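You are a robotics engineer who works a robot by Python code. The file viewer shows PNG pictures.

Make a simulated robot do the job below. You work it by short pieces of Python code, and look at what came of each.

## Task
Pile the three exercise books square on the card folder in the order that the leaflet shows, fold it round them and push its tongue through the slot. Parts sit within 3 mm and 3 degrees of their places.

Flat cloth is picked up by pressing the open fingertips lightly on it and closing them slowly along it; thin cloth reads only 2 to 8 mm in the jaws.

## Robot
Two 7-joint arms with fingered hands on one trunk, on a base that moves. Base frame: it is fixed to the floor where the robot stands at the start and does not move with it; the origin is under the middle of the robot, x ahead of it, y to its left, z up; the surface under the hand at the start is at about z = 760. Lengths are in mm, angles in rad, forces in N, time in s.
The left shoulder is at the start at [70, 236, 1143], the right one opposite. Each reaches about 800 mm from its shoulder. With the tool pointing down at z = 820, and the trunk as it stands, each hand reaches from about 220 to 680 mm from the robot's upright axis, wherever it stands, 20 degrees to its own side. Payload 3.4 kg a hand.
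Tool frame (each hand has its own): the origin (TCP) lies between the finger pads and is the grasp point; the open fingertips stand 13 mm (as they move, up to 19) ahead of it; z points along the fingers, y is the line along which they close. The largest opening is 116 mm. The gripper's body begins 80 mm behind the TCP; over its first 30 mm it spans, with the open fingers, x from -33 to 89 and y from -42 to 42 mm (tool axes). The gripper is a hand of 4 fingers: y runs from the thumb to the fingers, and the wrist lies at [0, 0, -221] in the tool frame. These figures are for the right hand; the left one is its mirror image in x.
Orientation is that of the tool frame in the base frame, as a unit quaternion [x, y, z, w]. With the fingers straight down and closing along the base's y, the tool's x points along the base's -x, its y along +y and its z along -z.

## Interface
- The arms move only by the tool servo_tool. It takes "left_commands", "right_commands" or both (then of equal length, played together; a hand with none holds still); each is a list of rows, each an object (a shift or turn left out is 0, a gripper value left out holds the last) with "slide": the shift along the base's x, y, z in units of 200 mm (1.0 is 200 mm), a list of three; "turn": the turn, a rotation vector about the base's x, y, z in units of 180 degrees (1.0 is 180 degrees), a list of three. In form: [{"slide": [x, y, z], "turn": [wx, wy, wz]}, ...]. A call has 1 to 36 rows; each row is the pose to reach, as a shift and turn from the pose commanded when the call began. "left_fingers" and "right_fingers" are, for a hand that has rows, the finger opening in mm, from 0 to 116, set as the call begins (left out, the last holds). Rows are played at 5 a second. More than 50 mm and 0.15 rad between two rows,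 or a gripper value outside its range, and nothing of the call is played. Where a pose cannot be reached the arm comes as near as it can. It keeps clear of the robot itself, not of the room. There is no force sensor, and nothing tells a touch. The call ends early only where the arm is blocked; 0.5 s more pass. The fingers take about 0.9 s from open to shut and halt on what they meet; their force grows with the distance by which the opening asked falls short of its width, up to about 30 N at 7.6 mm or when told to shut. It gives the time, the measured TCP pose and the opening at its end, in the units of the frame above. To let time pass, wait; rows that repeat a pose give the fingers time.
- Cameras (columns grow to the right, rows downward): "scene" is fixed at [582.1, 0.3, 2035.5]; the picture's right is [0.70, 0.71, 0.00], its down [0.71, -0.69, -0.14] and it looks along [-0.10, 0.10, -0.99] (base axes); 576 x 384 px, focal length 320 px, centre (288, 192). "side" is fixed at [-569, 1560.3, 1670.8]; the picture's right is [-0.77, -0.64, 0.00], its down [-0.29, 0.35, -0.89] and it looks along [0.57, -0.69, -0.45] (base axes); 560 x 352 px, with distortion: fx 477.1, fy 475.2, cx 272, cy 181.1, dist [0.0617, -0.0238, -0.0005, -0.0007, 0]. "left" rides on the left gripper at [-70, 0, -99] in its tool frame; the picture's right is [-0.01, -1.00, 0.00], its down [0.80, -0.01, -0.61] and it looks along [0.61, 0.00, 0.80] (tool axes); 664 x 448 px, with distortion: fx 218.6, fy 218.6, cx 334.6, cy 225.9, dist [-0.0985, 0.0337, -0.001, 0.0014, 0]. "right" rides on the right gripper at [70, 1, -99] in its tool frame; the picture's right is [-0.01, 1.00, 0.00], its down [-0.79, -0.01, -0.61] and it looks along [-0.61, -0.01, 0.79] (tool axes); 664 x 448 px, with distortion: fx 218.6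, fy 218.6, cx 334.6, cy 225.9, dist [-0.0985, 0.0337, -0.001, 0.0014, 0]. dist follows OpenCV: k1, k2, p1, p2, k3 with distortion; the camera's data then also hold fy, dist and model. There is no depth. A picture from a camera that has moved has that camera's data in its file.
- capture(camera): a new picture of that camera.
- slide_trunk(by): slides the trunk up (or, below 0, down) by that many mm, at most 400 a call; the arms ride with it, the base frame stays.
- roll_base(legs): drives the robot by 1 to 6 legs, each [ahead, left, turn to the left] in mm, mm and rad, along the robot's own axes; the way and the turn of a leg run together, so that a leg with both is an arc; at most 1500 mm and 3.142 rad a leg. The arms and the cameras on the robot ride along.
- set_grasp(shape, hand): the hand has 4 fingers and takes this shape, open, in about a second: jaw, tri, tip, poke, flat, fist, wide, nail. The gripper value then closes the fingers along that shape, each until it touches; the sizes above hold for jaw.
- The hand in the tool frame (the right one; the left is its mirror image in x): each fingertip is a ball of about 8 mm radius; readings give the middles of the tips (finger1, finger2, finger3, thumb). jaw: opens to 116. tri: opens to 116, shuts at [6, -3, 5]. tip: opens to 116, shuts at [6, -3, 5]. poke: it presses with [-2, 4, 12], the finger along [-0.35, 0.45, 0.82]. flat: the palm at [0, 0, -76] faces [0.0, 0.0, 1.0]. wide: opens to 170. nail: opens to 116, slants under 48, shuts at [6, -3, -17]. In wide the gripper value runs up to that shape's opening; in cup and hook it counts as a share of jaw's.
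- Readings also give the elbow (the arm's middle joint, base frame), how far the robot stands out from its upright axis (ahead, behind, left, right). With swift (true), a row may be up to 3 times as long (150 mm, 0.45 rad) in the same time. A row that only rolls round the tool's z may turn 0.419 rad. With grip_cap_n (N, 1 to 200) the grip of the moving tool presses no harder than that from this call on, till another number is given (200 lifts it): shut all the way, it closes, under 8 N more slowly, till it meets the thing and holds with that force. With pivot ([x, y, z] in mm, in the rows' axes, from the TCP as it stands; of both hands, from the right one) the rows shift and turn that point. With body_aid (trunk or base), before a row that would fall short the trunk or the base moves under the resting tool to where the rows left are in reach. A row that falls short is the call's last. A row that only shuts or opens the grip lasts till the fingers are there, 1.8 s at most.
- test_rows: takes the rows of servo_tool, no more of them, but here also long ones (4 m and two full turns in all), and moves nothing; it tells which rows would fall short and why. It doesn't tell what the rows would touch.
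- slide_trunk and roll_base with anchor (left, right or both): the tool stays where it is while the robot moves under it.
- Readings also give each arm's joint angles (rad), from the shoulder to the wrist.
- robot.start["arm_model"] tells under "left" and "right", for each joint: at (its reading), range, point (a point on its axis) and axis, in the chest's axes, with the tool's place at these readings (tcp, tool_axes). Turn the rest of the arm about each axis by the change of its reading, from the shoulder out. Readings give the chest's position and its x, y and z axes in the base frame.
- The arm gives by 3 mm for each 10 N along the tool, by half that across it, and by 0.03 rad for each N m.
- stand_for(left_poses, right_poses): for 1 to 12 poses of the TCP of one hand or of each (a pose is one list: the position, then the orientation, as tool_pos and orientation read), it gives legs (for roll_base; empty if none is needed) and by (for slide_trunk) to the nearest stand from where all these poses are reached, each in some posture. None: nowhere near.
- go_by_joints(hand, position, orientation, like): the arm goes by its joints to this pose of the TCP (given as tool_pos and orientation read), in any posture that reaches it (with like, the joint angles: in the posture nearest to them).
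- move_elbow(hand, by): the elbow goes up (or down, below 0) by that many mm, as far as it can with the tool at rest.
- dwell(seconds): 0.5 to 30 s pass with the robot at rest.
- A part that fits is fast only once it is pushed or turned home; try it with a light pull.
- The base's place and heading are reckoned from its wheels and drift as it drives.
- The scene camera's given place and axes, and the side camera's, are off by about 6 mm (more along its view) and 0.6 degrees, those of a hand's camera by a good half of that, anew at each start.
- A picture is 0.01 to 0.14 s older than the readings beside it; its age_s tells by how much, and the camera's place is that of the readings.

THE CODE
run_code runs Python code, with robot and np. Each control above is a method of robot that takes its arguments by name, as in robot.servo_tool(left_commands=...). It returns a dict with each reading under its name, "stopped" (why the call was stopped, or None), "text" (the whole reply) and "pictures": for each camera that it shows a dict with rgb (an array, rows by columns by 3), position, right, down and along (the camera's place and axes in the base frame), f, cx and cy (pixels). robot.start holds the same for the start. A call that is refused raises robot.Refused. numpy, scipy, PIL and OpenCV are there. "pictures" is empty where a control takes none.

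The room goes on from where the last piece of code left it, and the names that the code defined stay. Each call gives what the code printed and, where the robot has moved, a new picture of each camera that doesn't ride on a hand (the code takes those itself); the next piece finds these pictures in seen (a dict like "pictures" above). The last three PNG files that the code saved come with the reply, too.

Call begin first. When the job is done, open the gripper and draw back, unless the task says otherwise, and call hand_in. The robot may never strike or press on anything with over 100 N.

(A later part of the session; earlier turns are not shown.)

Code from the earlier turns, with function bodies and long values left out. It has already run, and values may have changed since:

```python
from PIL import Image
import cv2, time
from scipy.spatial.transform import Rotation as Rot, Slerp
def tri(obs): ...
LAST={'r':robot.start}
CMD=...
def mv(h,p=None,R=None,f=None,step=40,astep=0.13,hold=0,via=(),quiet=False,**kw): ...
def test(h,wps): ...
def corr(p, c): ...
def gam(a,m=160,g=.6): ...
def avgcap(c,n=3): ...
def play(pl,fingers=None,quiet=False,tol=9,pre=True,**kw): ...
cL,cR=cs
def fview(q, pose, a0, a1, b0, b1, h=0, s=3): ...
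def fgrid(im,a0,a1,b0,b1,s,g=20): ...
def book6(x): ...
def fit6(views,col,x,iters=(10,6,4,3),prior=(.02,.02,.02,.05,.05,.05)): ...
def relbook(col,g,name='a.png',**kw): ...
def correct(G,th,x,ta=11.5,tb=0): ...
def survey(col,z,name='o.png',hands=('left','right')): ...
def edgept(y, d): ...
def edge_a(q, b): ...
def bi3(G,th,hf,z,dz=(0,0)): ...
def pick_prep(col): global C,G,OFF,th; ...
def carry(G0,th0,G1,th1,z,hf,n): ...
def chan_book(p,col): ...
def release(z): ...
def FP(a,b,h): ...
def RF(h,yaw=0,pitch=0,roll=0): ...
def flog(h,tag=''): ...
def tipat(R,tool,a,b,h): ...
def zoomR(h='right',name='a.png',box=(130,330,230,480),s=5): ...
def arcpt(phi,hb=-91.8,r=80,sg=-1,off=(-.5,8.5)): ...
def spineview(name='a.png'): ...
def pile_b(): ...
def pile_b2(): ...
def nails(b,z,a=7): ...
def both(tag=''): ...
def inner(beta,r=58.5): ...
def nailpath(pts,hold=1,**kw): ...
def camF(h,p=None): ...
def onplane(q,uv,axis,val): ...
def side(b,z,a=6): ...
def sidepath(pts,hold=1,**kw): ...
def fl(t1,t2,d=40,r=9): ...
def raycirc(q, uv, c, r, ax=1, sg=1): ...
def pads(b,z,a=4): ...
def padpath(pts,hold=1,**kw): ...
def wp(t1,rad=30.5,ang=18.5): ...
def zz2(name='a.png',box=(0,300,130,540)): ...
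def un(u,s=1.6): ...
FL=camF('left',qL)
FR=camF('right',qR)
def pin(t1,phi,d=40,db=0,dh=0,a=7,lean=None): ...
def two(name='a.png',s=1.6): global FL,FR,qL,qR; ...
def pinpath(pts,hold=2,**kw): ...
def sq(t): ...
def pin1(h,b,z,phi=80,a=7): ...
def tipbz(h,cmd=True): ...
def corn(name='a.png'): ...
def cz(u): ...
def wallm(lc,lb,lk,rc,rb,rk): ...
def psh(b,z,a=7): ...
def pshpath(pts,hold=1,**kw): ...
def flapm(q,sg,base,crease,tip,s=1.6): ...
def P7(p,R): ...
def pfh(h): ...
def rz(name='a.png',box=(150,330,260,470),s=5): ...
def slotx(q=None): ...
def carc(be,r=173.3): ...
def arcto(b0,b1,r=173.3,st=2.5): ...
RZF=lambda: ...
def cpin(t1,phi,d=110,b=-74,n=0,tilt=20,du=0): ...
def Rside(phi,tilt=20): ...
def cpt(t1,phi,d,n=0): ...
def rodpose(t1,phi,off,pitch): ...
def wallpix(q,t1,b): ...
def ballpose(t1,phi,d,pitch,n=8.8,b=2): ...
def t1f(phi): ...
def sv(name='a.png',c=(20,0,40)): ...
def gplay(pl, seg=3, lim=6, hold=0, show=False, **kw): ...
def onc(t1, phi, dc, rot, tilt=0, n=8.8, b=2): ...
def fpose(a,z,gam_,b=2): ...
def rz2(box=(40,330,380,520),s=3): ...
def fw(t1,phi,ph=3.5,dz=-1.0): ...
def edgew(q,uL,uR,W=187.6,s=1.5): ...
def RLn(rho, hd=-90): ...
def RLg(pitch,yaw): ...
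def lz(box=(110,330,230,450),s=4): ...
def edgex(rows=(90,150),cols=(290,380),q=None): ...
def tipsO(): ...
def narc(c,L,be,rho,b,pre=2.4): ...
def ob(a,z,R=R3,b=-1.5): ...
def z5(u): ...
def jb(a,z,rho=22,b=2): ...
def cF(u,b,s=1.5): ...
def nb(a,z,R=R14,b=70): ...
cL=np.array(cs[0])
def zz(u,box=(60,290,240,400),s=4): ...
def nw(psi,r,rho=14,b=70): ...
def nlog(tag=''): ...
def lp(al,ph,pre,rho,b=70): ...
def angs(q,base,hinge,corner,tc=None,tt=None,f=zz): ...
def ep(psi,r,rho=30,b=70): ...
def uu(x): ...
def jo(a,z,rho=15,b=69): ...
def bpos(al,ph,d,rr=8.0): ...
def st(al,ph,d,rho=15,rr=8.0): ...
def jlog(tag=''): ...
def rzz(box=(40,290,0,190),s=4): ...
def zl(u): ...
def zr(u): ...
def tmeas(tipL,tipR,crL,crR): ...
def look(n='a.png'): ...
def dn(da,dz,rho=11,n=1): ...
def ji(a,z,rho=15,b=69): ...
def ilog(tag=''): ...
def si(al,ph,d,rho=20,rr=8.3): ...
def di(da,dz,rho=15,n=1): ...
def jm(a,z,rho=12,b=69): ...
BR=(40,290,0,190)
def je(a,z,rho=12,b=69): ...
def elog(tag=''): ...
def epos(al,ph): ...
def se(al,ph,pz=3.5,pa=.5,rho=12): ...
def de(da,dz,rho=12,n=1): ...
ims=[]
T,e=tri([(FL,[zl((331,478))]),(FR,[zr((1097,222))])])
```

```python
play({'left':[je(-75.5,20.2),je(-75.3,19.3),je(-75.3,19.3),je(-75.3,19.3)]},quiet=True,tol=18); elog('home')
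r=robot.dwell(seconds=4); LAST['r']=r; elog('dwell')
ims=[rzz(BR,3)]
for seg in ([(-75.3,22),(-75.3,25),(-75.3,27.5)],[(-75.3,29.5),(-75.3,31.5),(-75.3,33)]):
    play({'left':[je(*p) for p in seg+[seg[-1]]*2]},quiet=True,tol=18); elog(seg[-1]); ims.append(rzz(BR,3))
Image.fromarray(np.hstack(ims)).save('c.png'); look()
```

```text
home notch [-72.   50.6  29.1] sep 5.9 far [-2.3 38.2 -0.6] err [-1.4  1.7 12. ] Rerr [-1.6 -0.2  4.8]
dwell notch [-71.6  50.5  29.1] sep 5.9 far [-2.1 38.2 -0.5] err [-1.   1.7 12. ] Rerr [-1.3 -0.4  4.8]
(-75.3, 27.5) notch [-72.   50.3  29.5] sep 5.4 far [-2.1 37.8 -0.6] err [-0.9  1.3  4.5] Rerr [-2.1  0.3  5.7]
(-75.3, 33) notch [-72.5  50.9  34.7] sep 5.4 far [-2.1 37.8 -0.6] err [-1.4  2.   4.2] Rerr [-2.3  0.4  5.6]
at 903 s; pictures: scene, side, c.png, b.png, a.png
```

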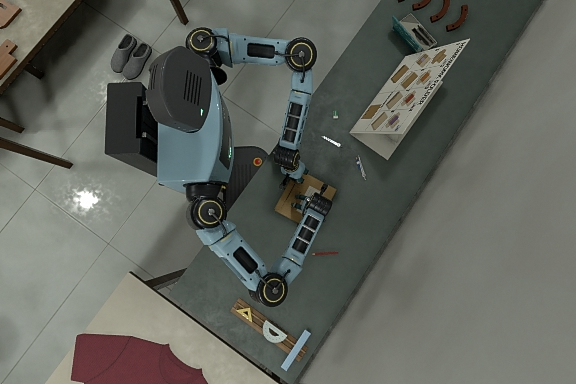

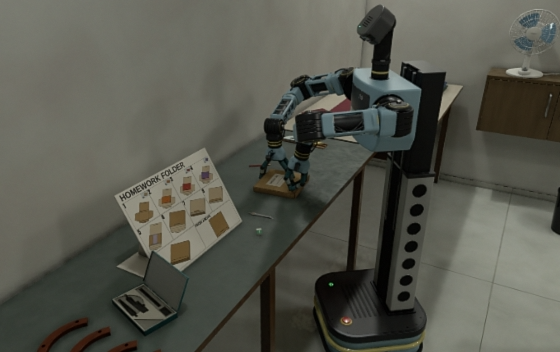

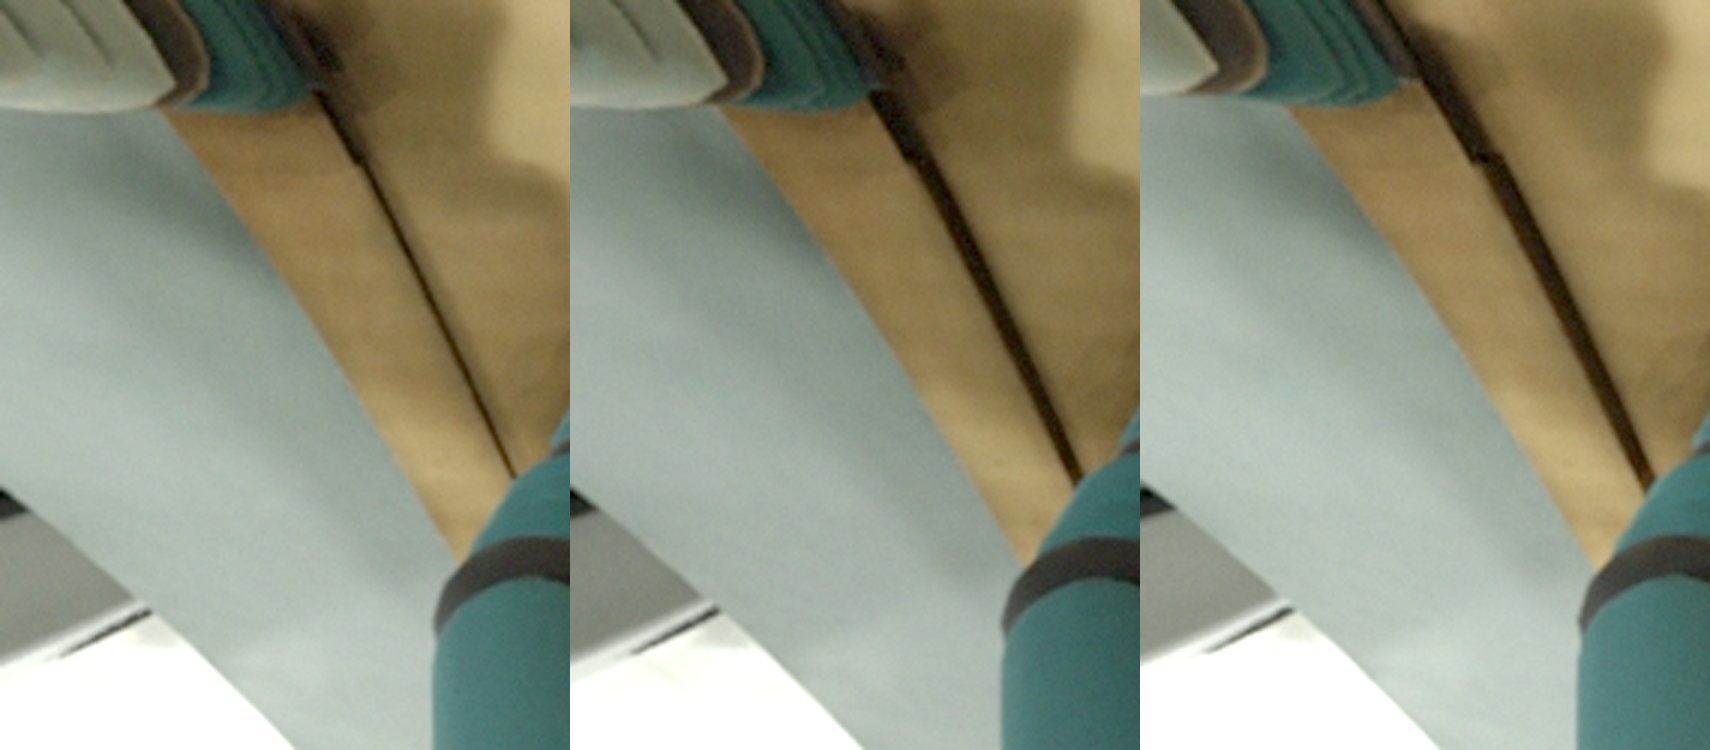

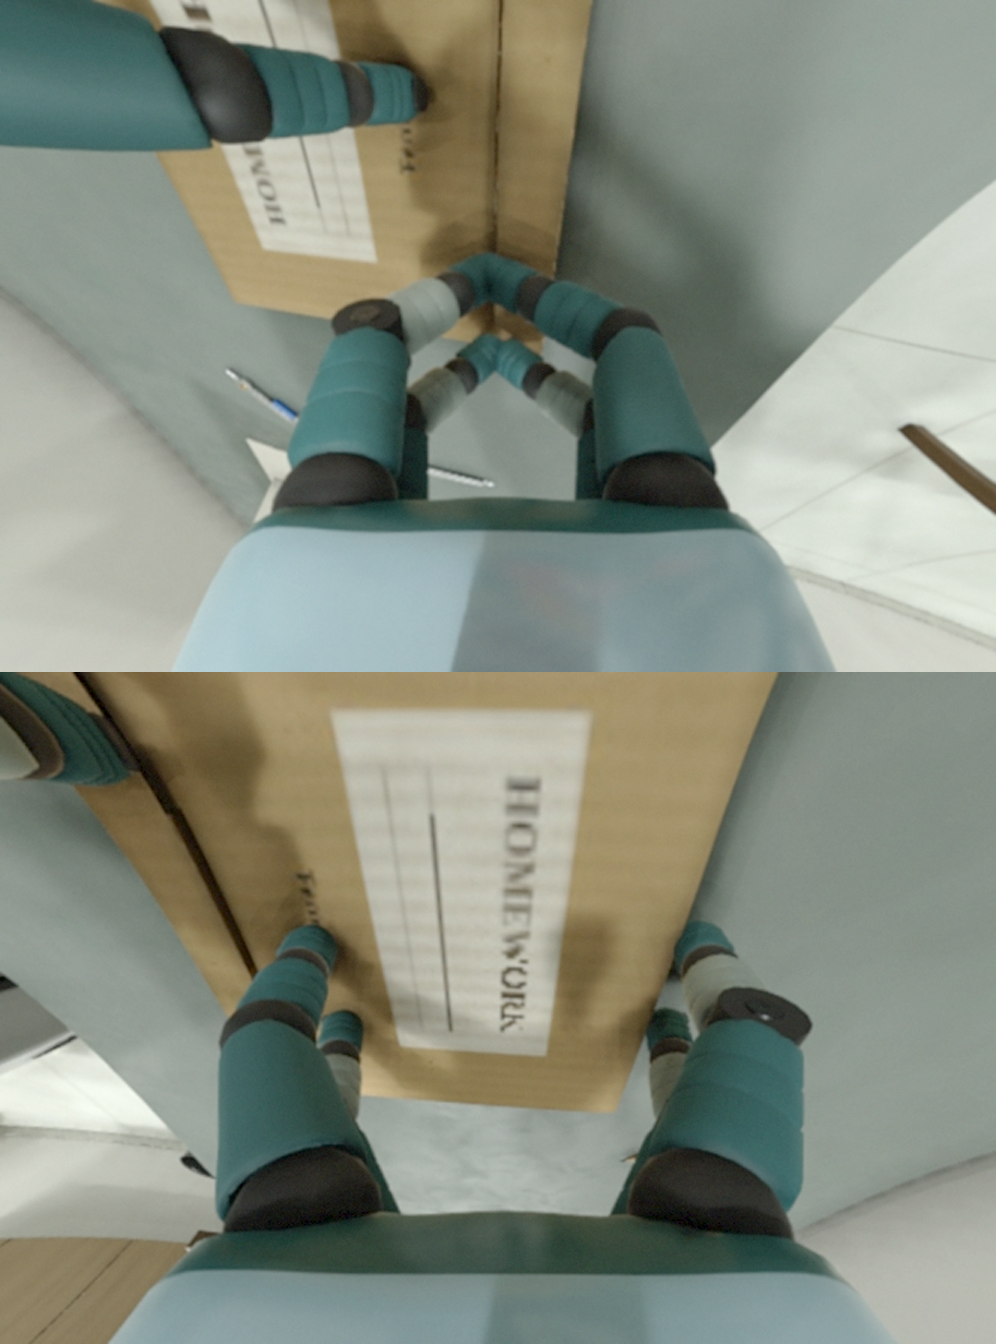

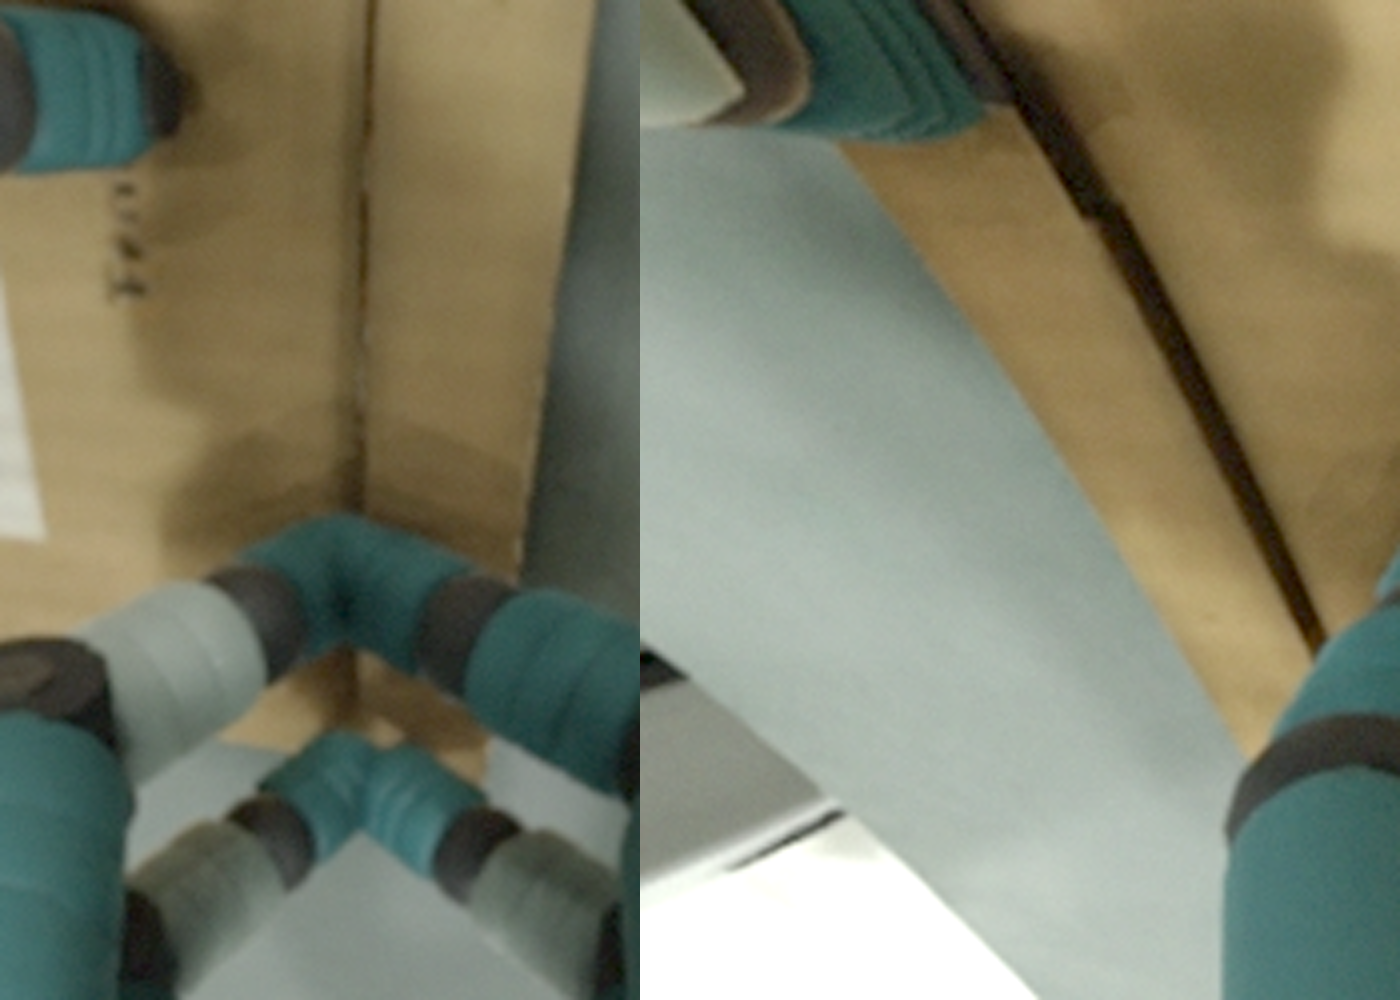

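```python
play({'left':[je(-77,38),je(-82,48),je(-92,58),je(-105,65),je(-105,65)]},quiet=True,tol=18); elog('up')
ims=[rzz(BR,3)]
pR,RR=CMD['right']; dA=RZF().apply([1,0,0]); Z=np.array([0,0,1.])
for seg in ([(0,2),(0,4),(.5,6)],[(2,8),(4,10),(6,14)]):
    play({'right':[(pR+dA*a+Z*z,RR) for a,z in seg+[seg[-1]]*2]},quiet=True,tol=14); flog('right',seg[-1]); ims.append(rzz(BR,3))
Image.fromarray(np.hstack(ims)).save('c.png'); two('b.png',1.5); sv('a.png',(-20,30,20))
```

```text
up notch [-102.4   51.    67. ] sep 5.4 far [-2.2 37.8 -0.6] err [-1.6  2.   4.5] Rerr [-2.4  0.5  5.6]
(0.5, 6) right tcp [ 25.6 -23.2  31.9] err [-2.  -0.2  1.4] w 115.2 tips [90.7 -4.1 23.9] [ 91.6 -43.   24.5] [-40.6 -42.5  30.1] [-40.   -4.1  30.2]
(6, 14) right tcp [ 34.  -24.1  35.4] err [ 0.9 -1.1 -3.1] w 115.7 tips [99.2 -4.7 28.7] [100.2 -43.5  29.2] [-27.1 -43.9  31.1] [-33.3  -5.8  32.3]
at 908 s; pictures: scene, side, c.png, b.png, a.png
```

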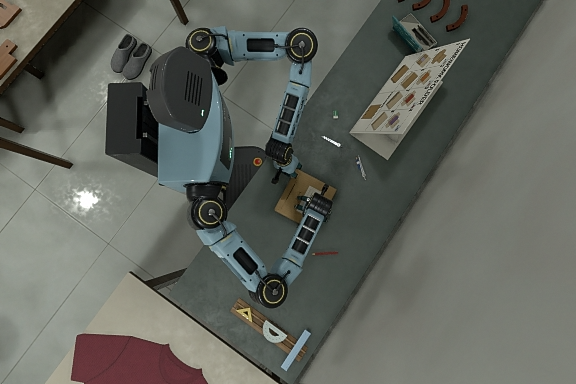

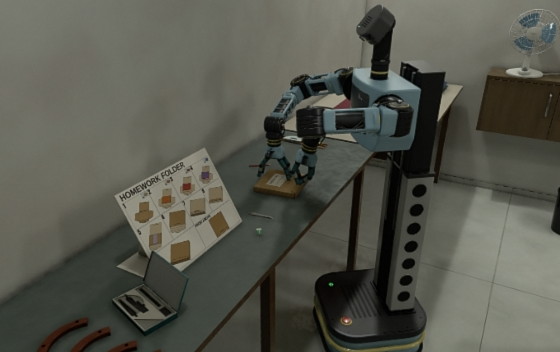

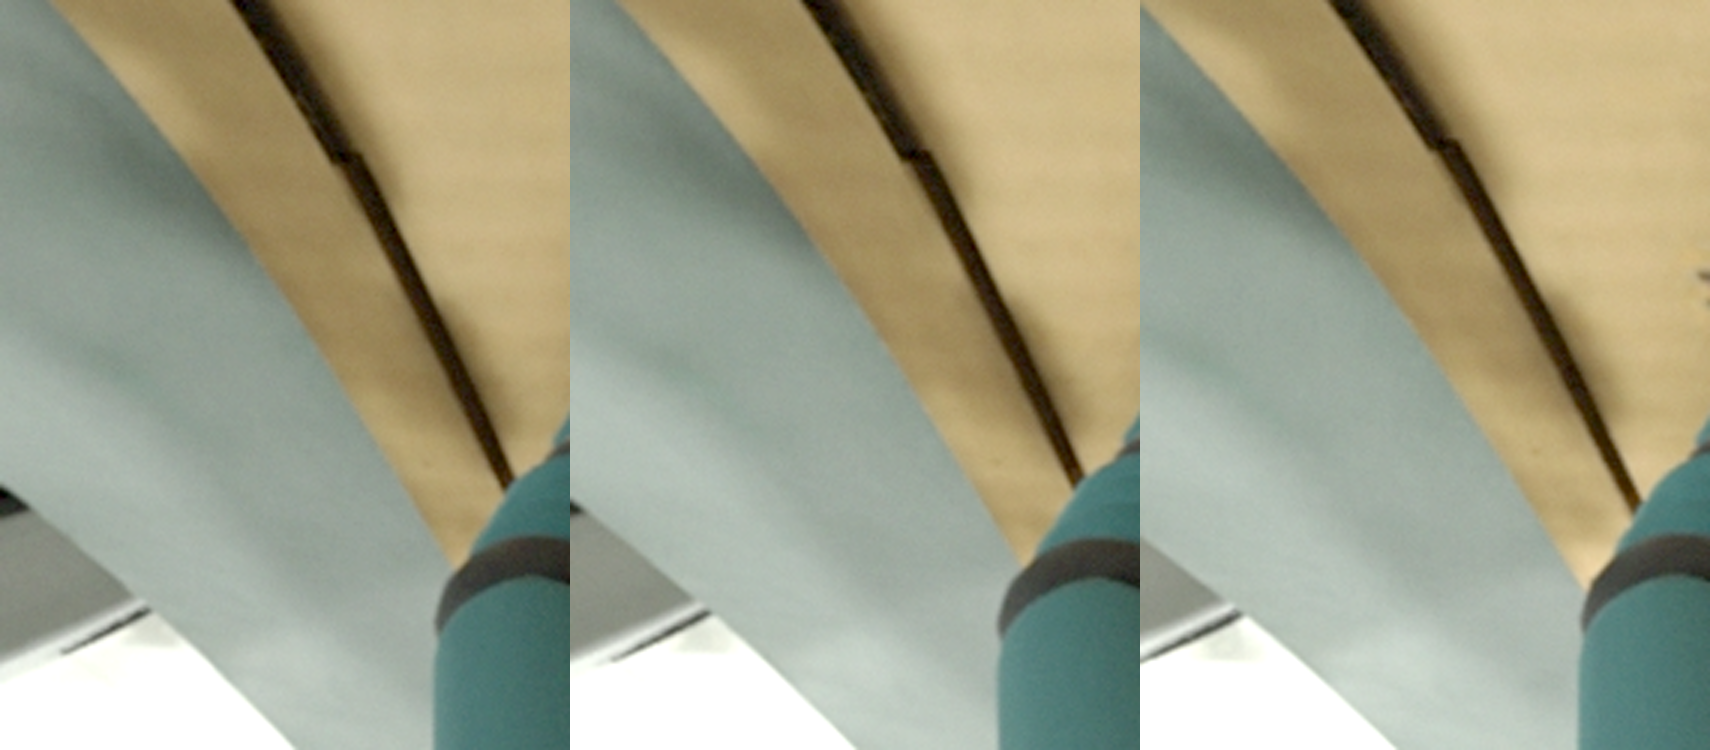

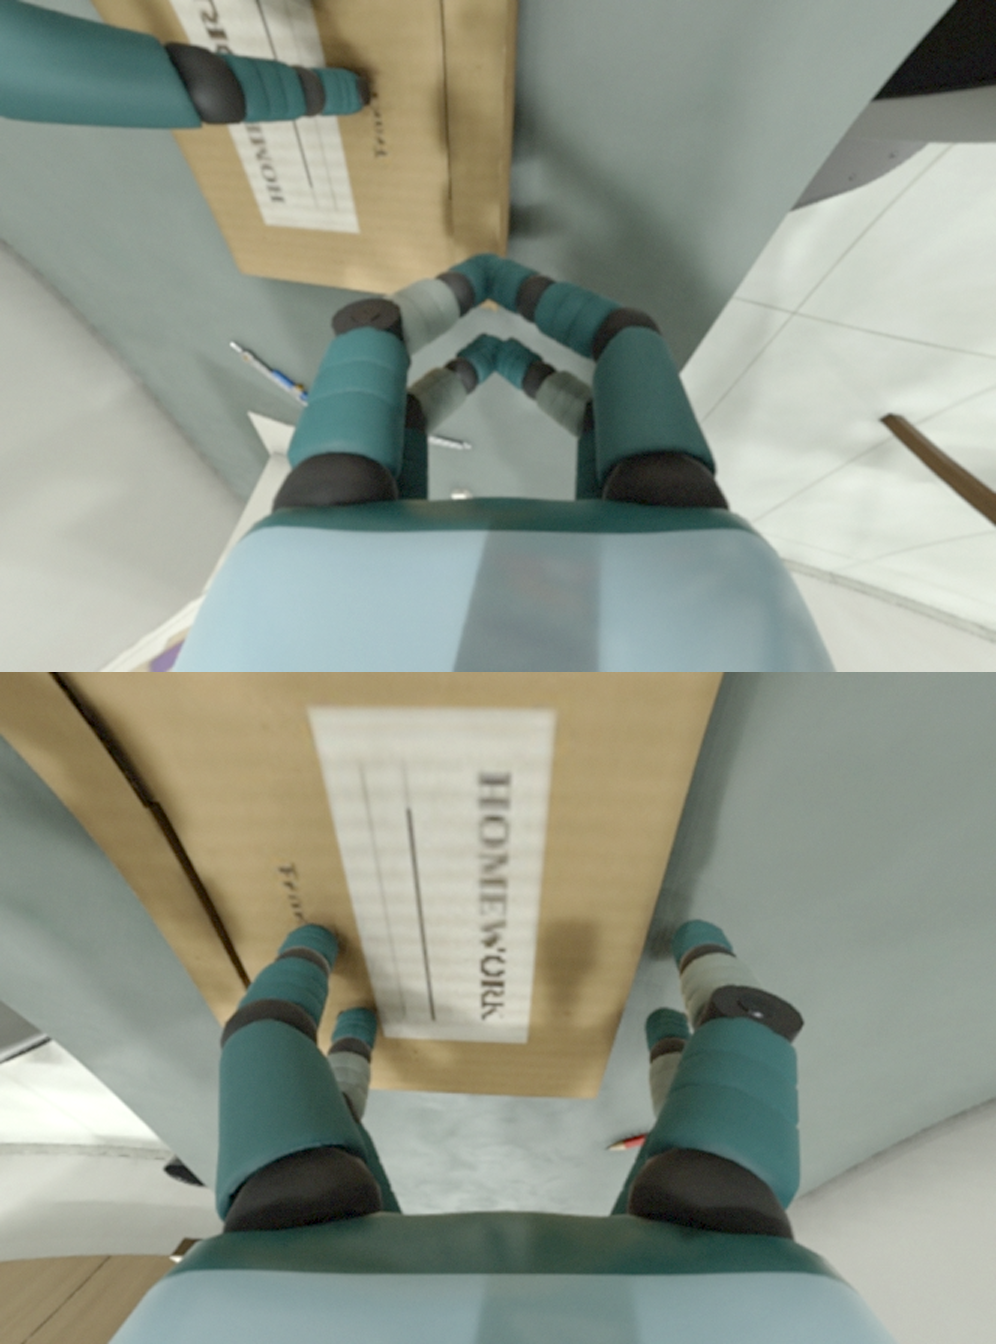

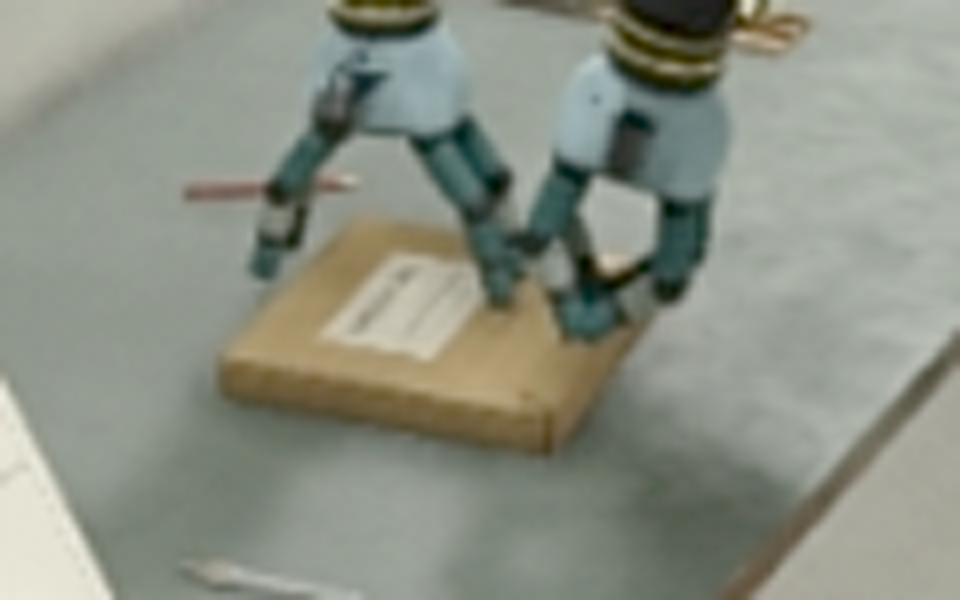

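```python
play({'right':[(pR+dA*a+Z*z,RR) for a,z in [(6,18),(6,24),(6,34),(6,50),(6,70),(6,90),(6,90)]]},quiet=True,tol=14); flog('right')
mv('left',*je(-135,110,12,b=80),step=20,quiet=True,tol=14)
r=play({'left':[CMD['left']]*5},{'left':100},quiet=True,tol=14); flog('left')
two('b.png',1.5); sv('a.png',(0,0,20))
```

```text
right tcp [ 34.  -24.6 111.6] err [ 0.9 -1.6 -2.9] w 115.8 tips [ 99.3  -5.3 105.1] [100.2 -44.2 105.6] [-32.5 -43.2 108.1] [-33.3  -6.2 108.3]
 left tcp [-137.4   80.1  119.6] err [-1.   1.4  3.2] w 100.0 tips [-79.3  60.5 127.1] [-79.4  99.4 126.5] [-193.3   99.6  102.7] [-193.    62.5  102.3]
at 912 s; pictures: scene, side, b.png, a.png
```

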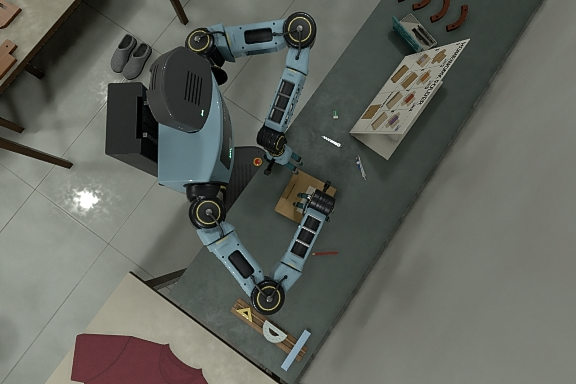

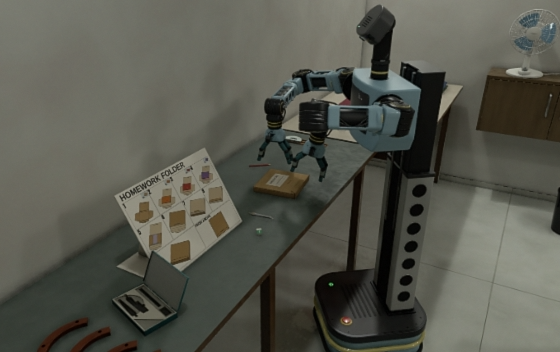

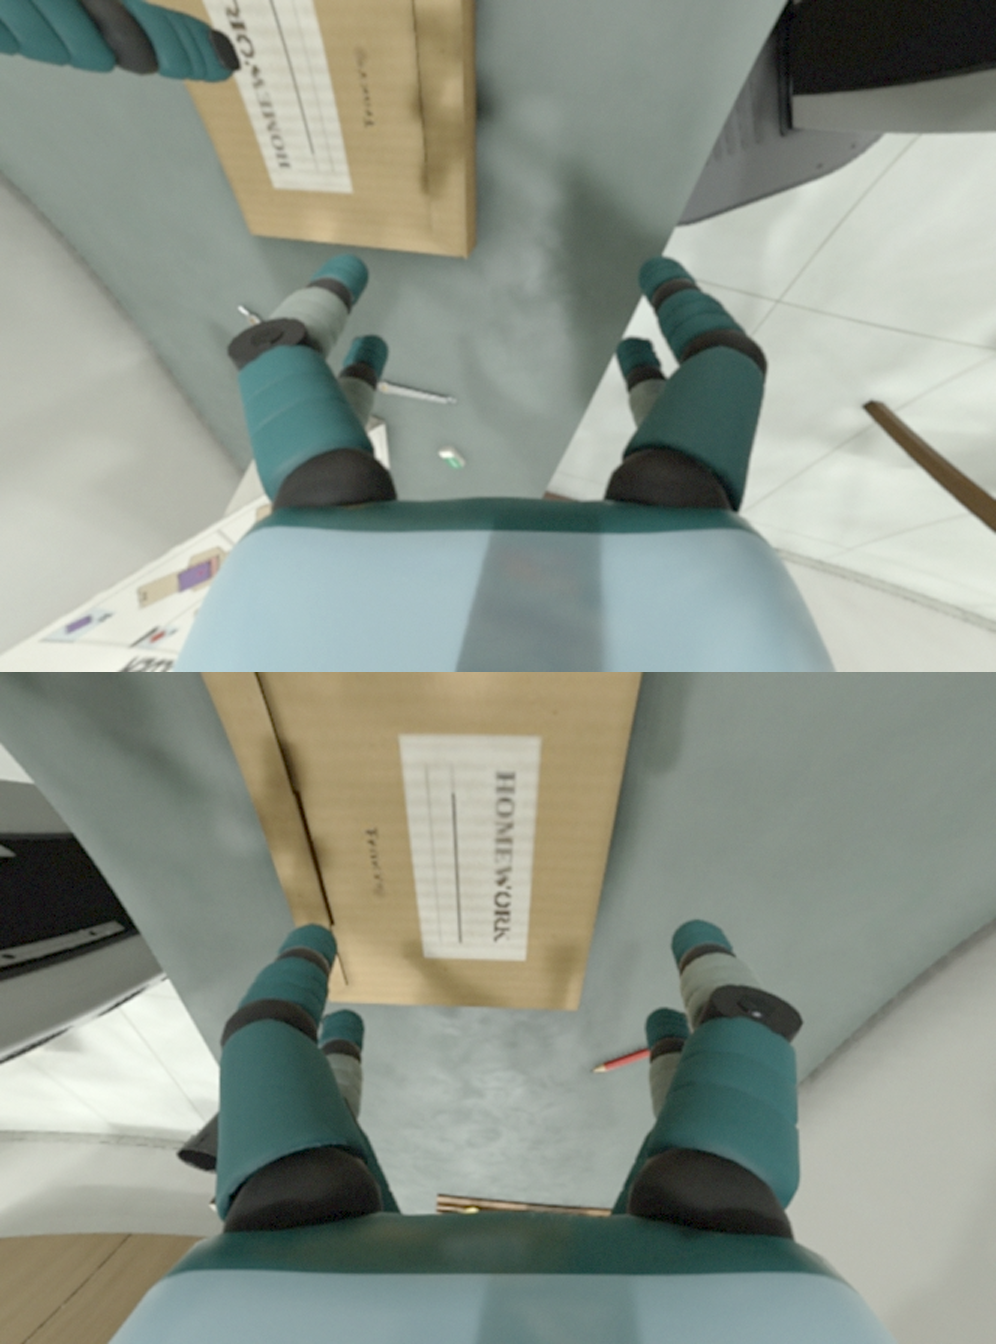

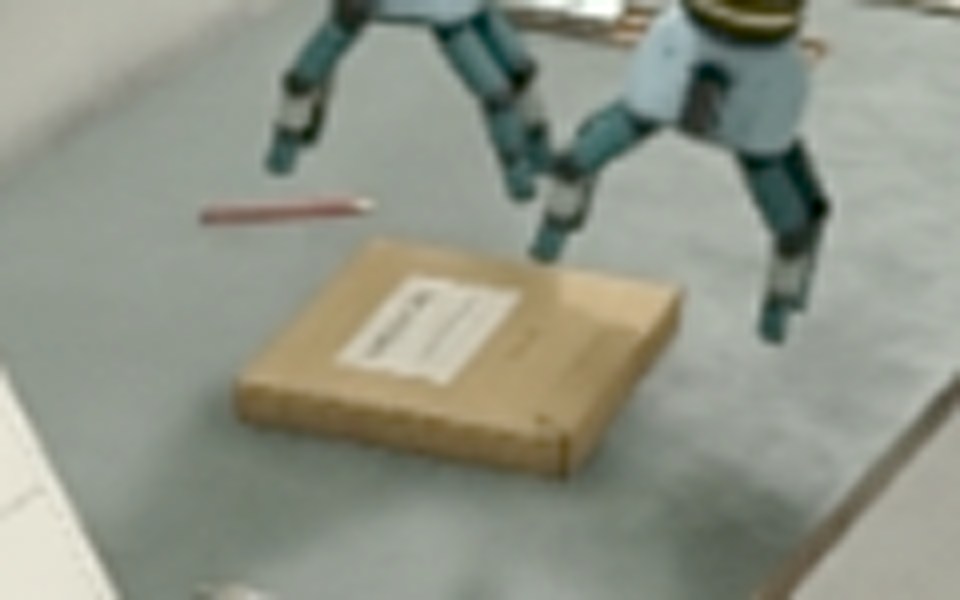

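```python
s0=avgcap('side',4)
Rr=RF('right',0,0,0)*Rot.from_euler('z',-90,degrees=True)
tgR=(FP(10,-168,75),Rr); tgL=(FP(-20,172,80),RLn(0))
test('right',[(FP(20,-168,115),Rr),tgR]); test('left',[(FP(-100,172,125),RLn(6)),(FP(-20,172,120),RLn(0)),tgL])
mv('right',*tgR,via=[(FP(20,-168,115),Rr)],step=30,quiet=True,tol=14)
mv('left',*tgL,via=[(FP(-100,172,125),RLn(6)),(FP(-20,172,120),RLn(0))],step=30,quiet=True,tol=14)
r=robot.dwell(seconds=20); LAST['r']=r; both()
two('b.png',1.5); sv('a.png',(0,0,20)); print(FL['position'],FR['position'])
```

```text
every row is in reach
right fingertips at the last pose, as now bent (base frame): [[669.0, 44.0, 828.0], [682.0, 9.0, 828.0], [558.0, -36.0, 827.0], [546.0, -2.0, 828.0]]
every row is in reach
left fingertips at the last pose, as now bent (base frame): [[528.0, 317.0, 839.0], [515.0, 353.0, 839.0], [406.0, 313.0, 839.0], [418.0, 278.0, 839.0]]
 left tcp [-20.1 172.5  82.8] err [-0.1  0.5  2.8] w 100.0 tips [ 38.3 152.7  77.8] [ 38.2 191.6  77.3] [-78.2 192.1  78.1] [-78.1 155.   77.6]
 right tcp [  12.8 -169.    72.5] err [ 2.8 -1.  -2.5] w 115.8 tips [  78.1 -149.5   67.8] [  79.1 -188.3   68.2] [ -53.6 -187.7   67.1] [ -54.5 -150.8   67.5]
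[-20.6 102.  187.8] [  12.3 -103.4  169.5]
at 937 s; pictures: scene, side, b.png, a.png
```

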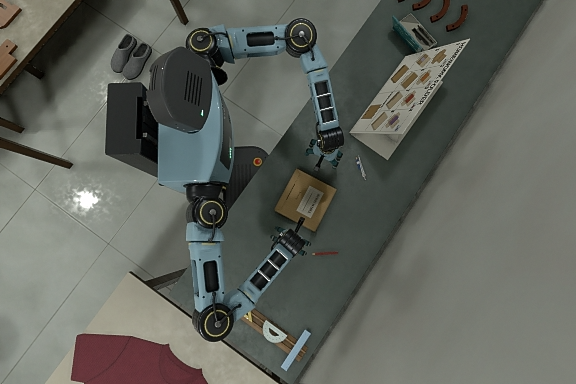

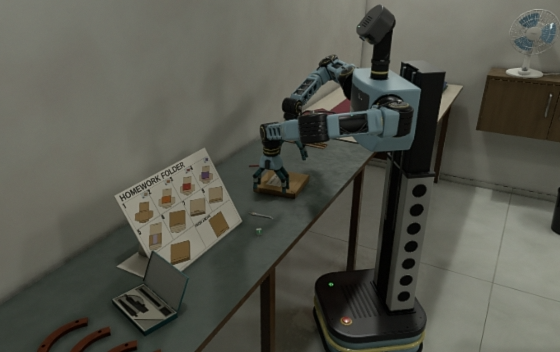

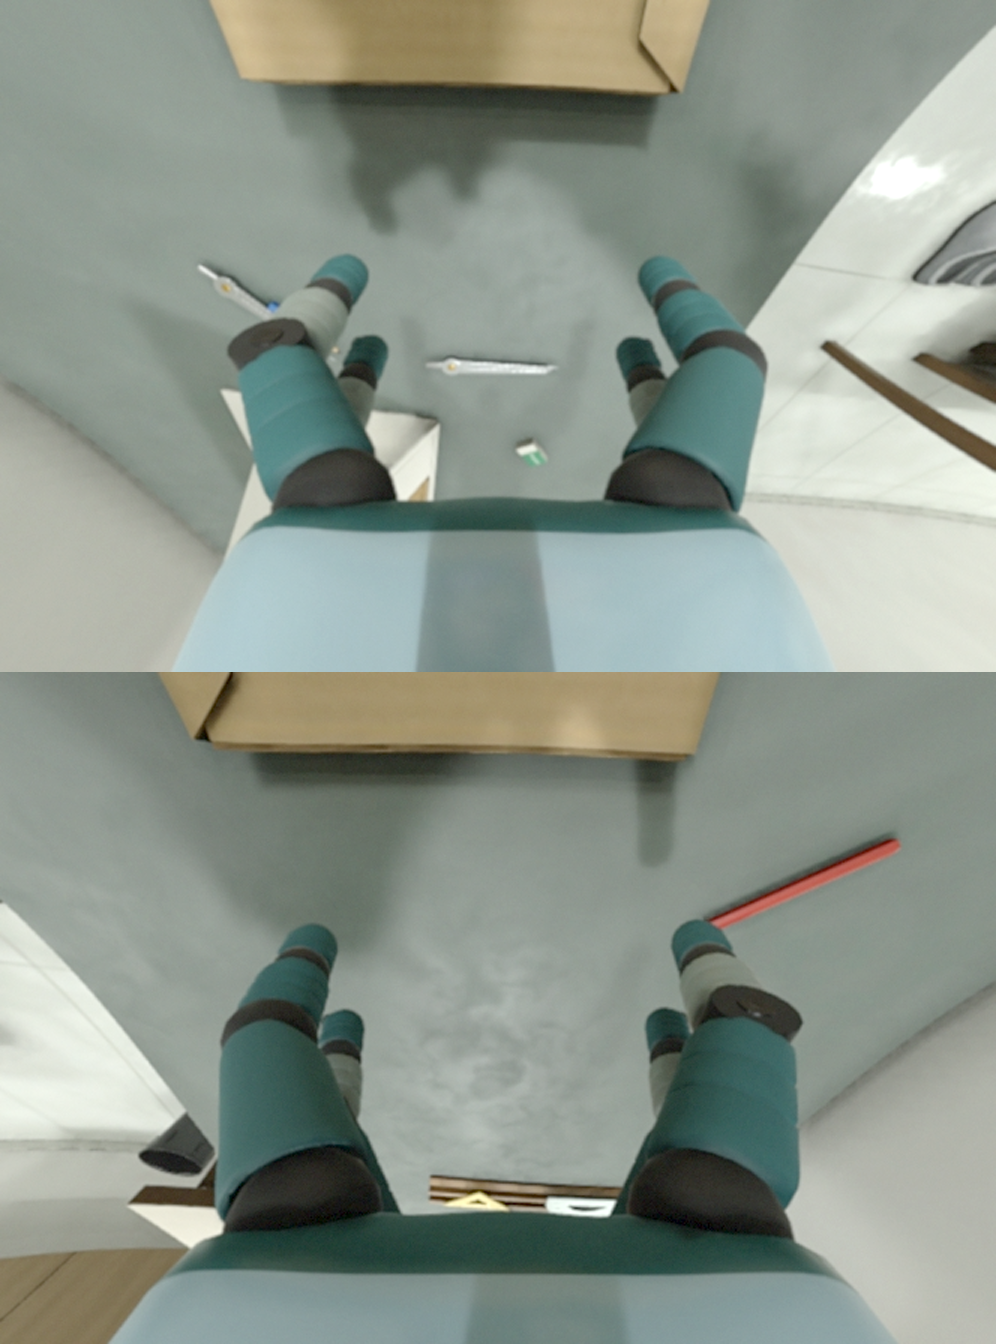

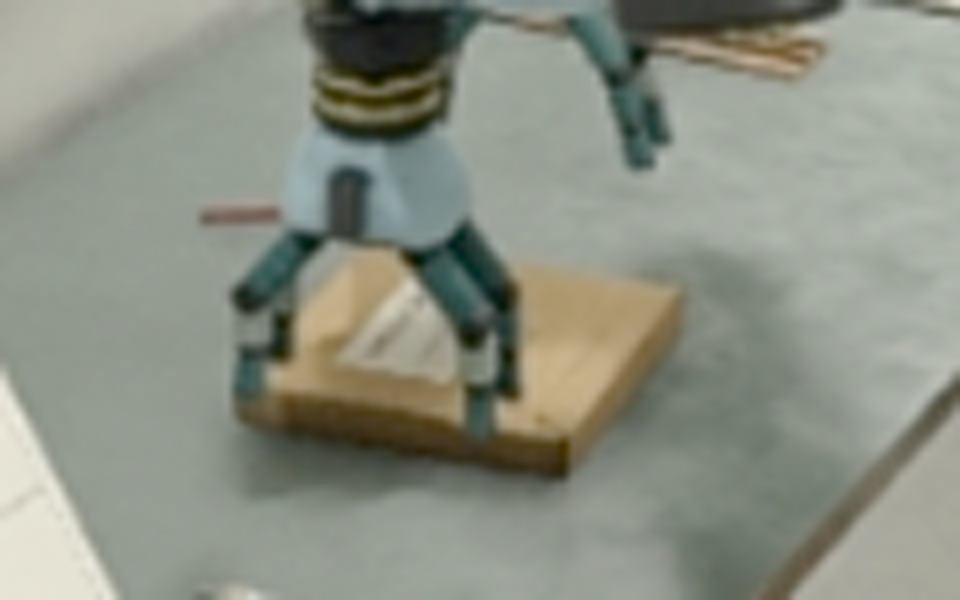

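```python
qa=avgcap('left',4); qb=avgcap('right',4)
A=fgrid(gam(fview(corr(qa,cL),pfh('left'),-110,110,75,115,24,6)),-110,110,75,115,6,10)
B=fgrid(gam(fview(corr(qb,cR),pfh('right'),-110,110,-115,-75,24,6)),-110,110,-115,-75,6,10)
Image.fromarray(np.hstack([A,B])).save('a.png')
Image.fromarray(np.vstack([cv2.resize(gam(q['rgb'])[0:80,100:490],None,fx=4,fy=4,interpolation=cv2.INTER_CUBIC) for q in (qa,qb)])).save('b.png')
```

```text
at 937 s; pictures: a.png, b.png
```

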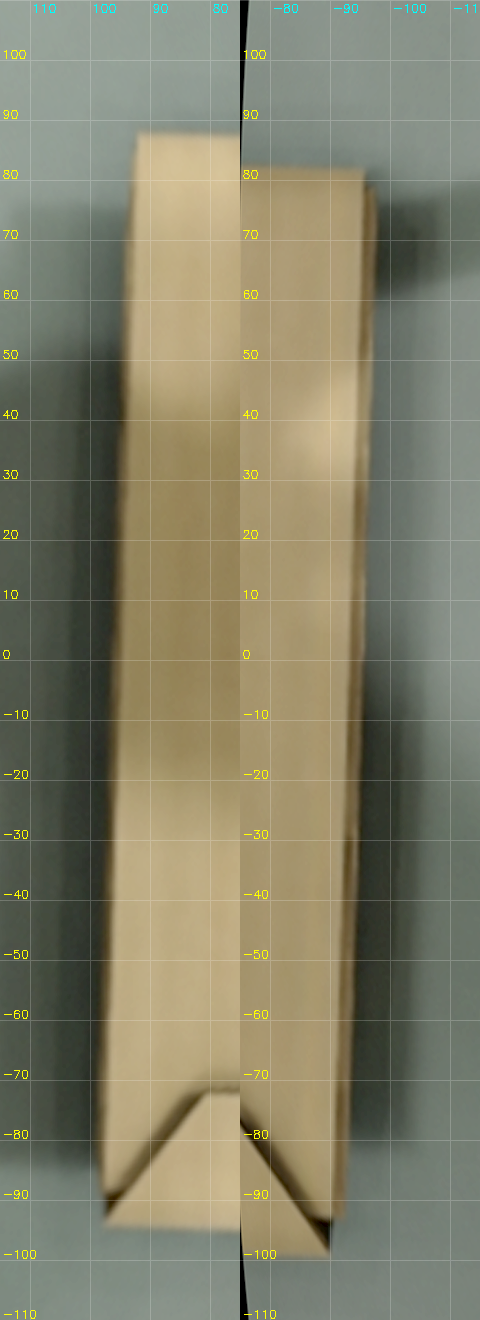

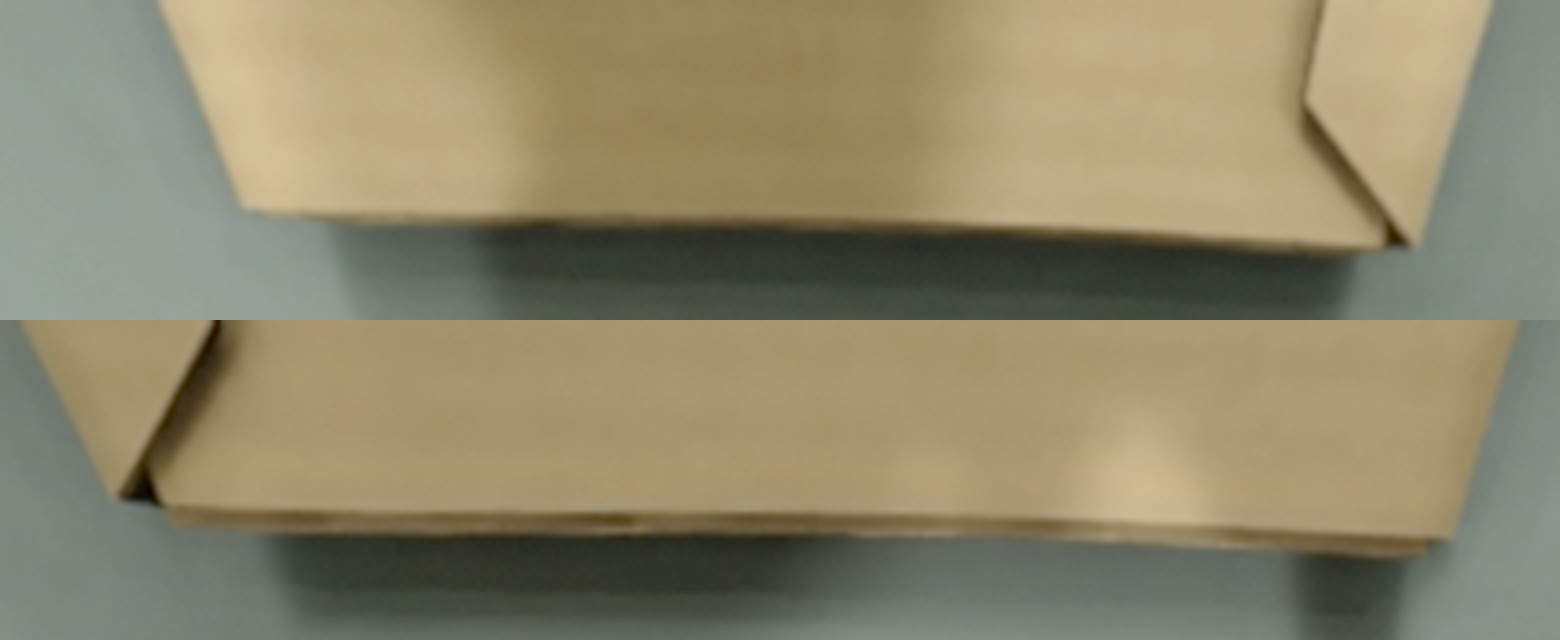

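```python
mv('right',FP(0,-157.5,45),Rr,step=15,quiet=True,tol=14,hold=2)
mv('left',FP(-10,165,42),RLn(0),step=15,quiet=True,tol=14,hold=2); both()
qa=avgcap('left',5); qb=avgcap('right',5)
print(camF('left',qa)['position'],camF('right',qb)['position'])
A=fgrid(gam(fview(corr(qa,cL),pfh('left'),-110,100,80,106,24,7)),-110,100,80,106,7,10)
B=fgrid(gam(fview(corr(qb,cR),pfh('right'),-110,100,-106,-80,24,7)),-110,100,-106,-80,7,10)
Image.fromarray(np.hstack([A,B])).save('a.png')
Image.fromarray(np.vstack([cv2.resize(gam(q['rgb'])[0:90,90:560],None,fx=4,fy=4,interpolation=cv2.INTER_CUBIC) for q in (qa,qb)])).save('b.png')
```

```text
left tcp [ -9.1 165.8  45.3] err [0.9 0.8 3.3] w 100.0 tips [ 49.3 146.   40.3] [ 49.2 184.9  39.8] [-67.2 185.4  40.6] [-67.1 148.3  40.1]
 right tcp [   2.4 -159.3   43.1] err [ 2.4 -1.8 -1.9] w 115.8 tips [  67.8 -139.9   38.5] [  68.8 -178.7   38.9] [ -63.9 -178.1   37.6] [ -64.8 -141.1   38. ]
[-10.4  94.2 149. ] [  4.1 -93.5 138.2]
at 940 s; pictures: scene, side, a.png, b.png
```

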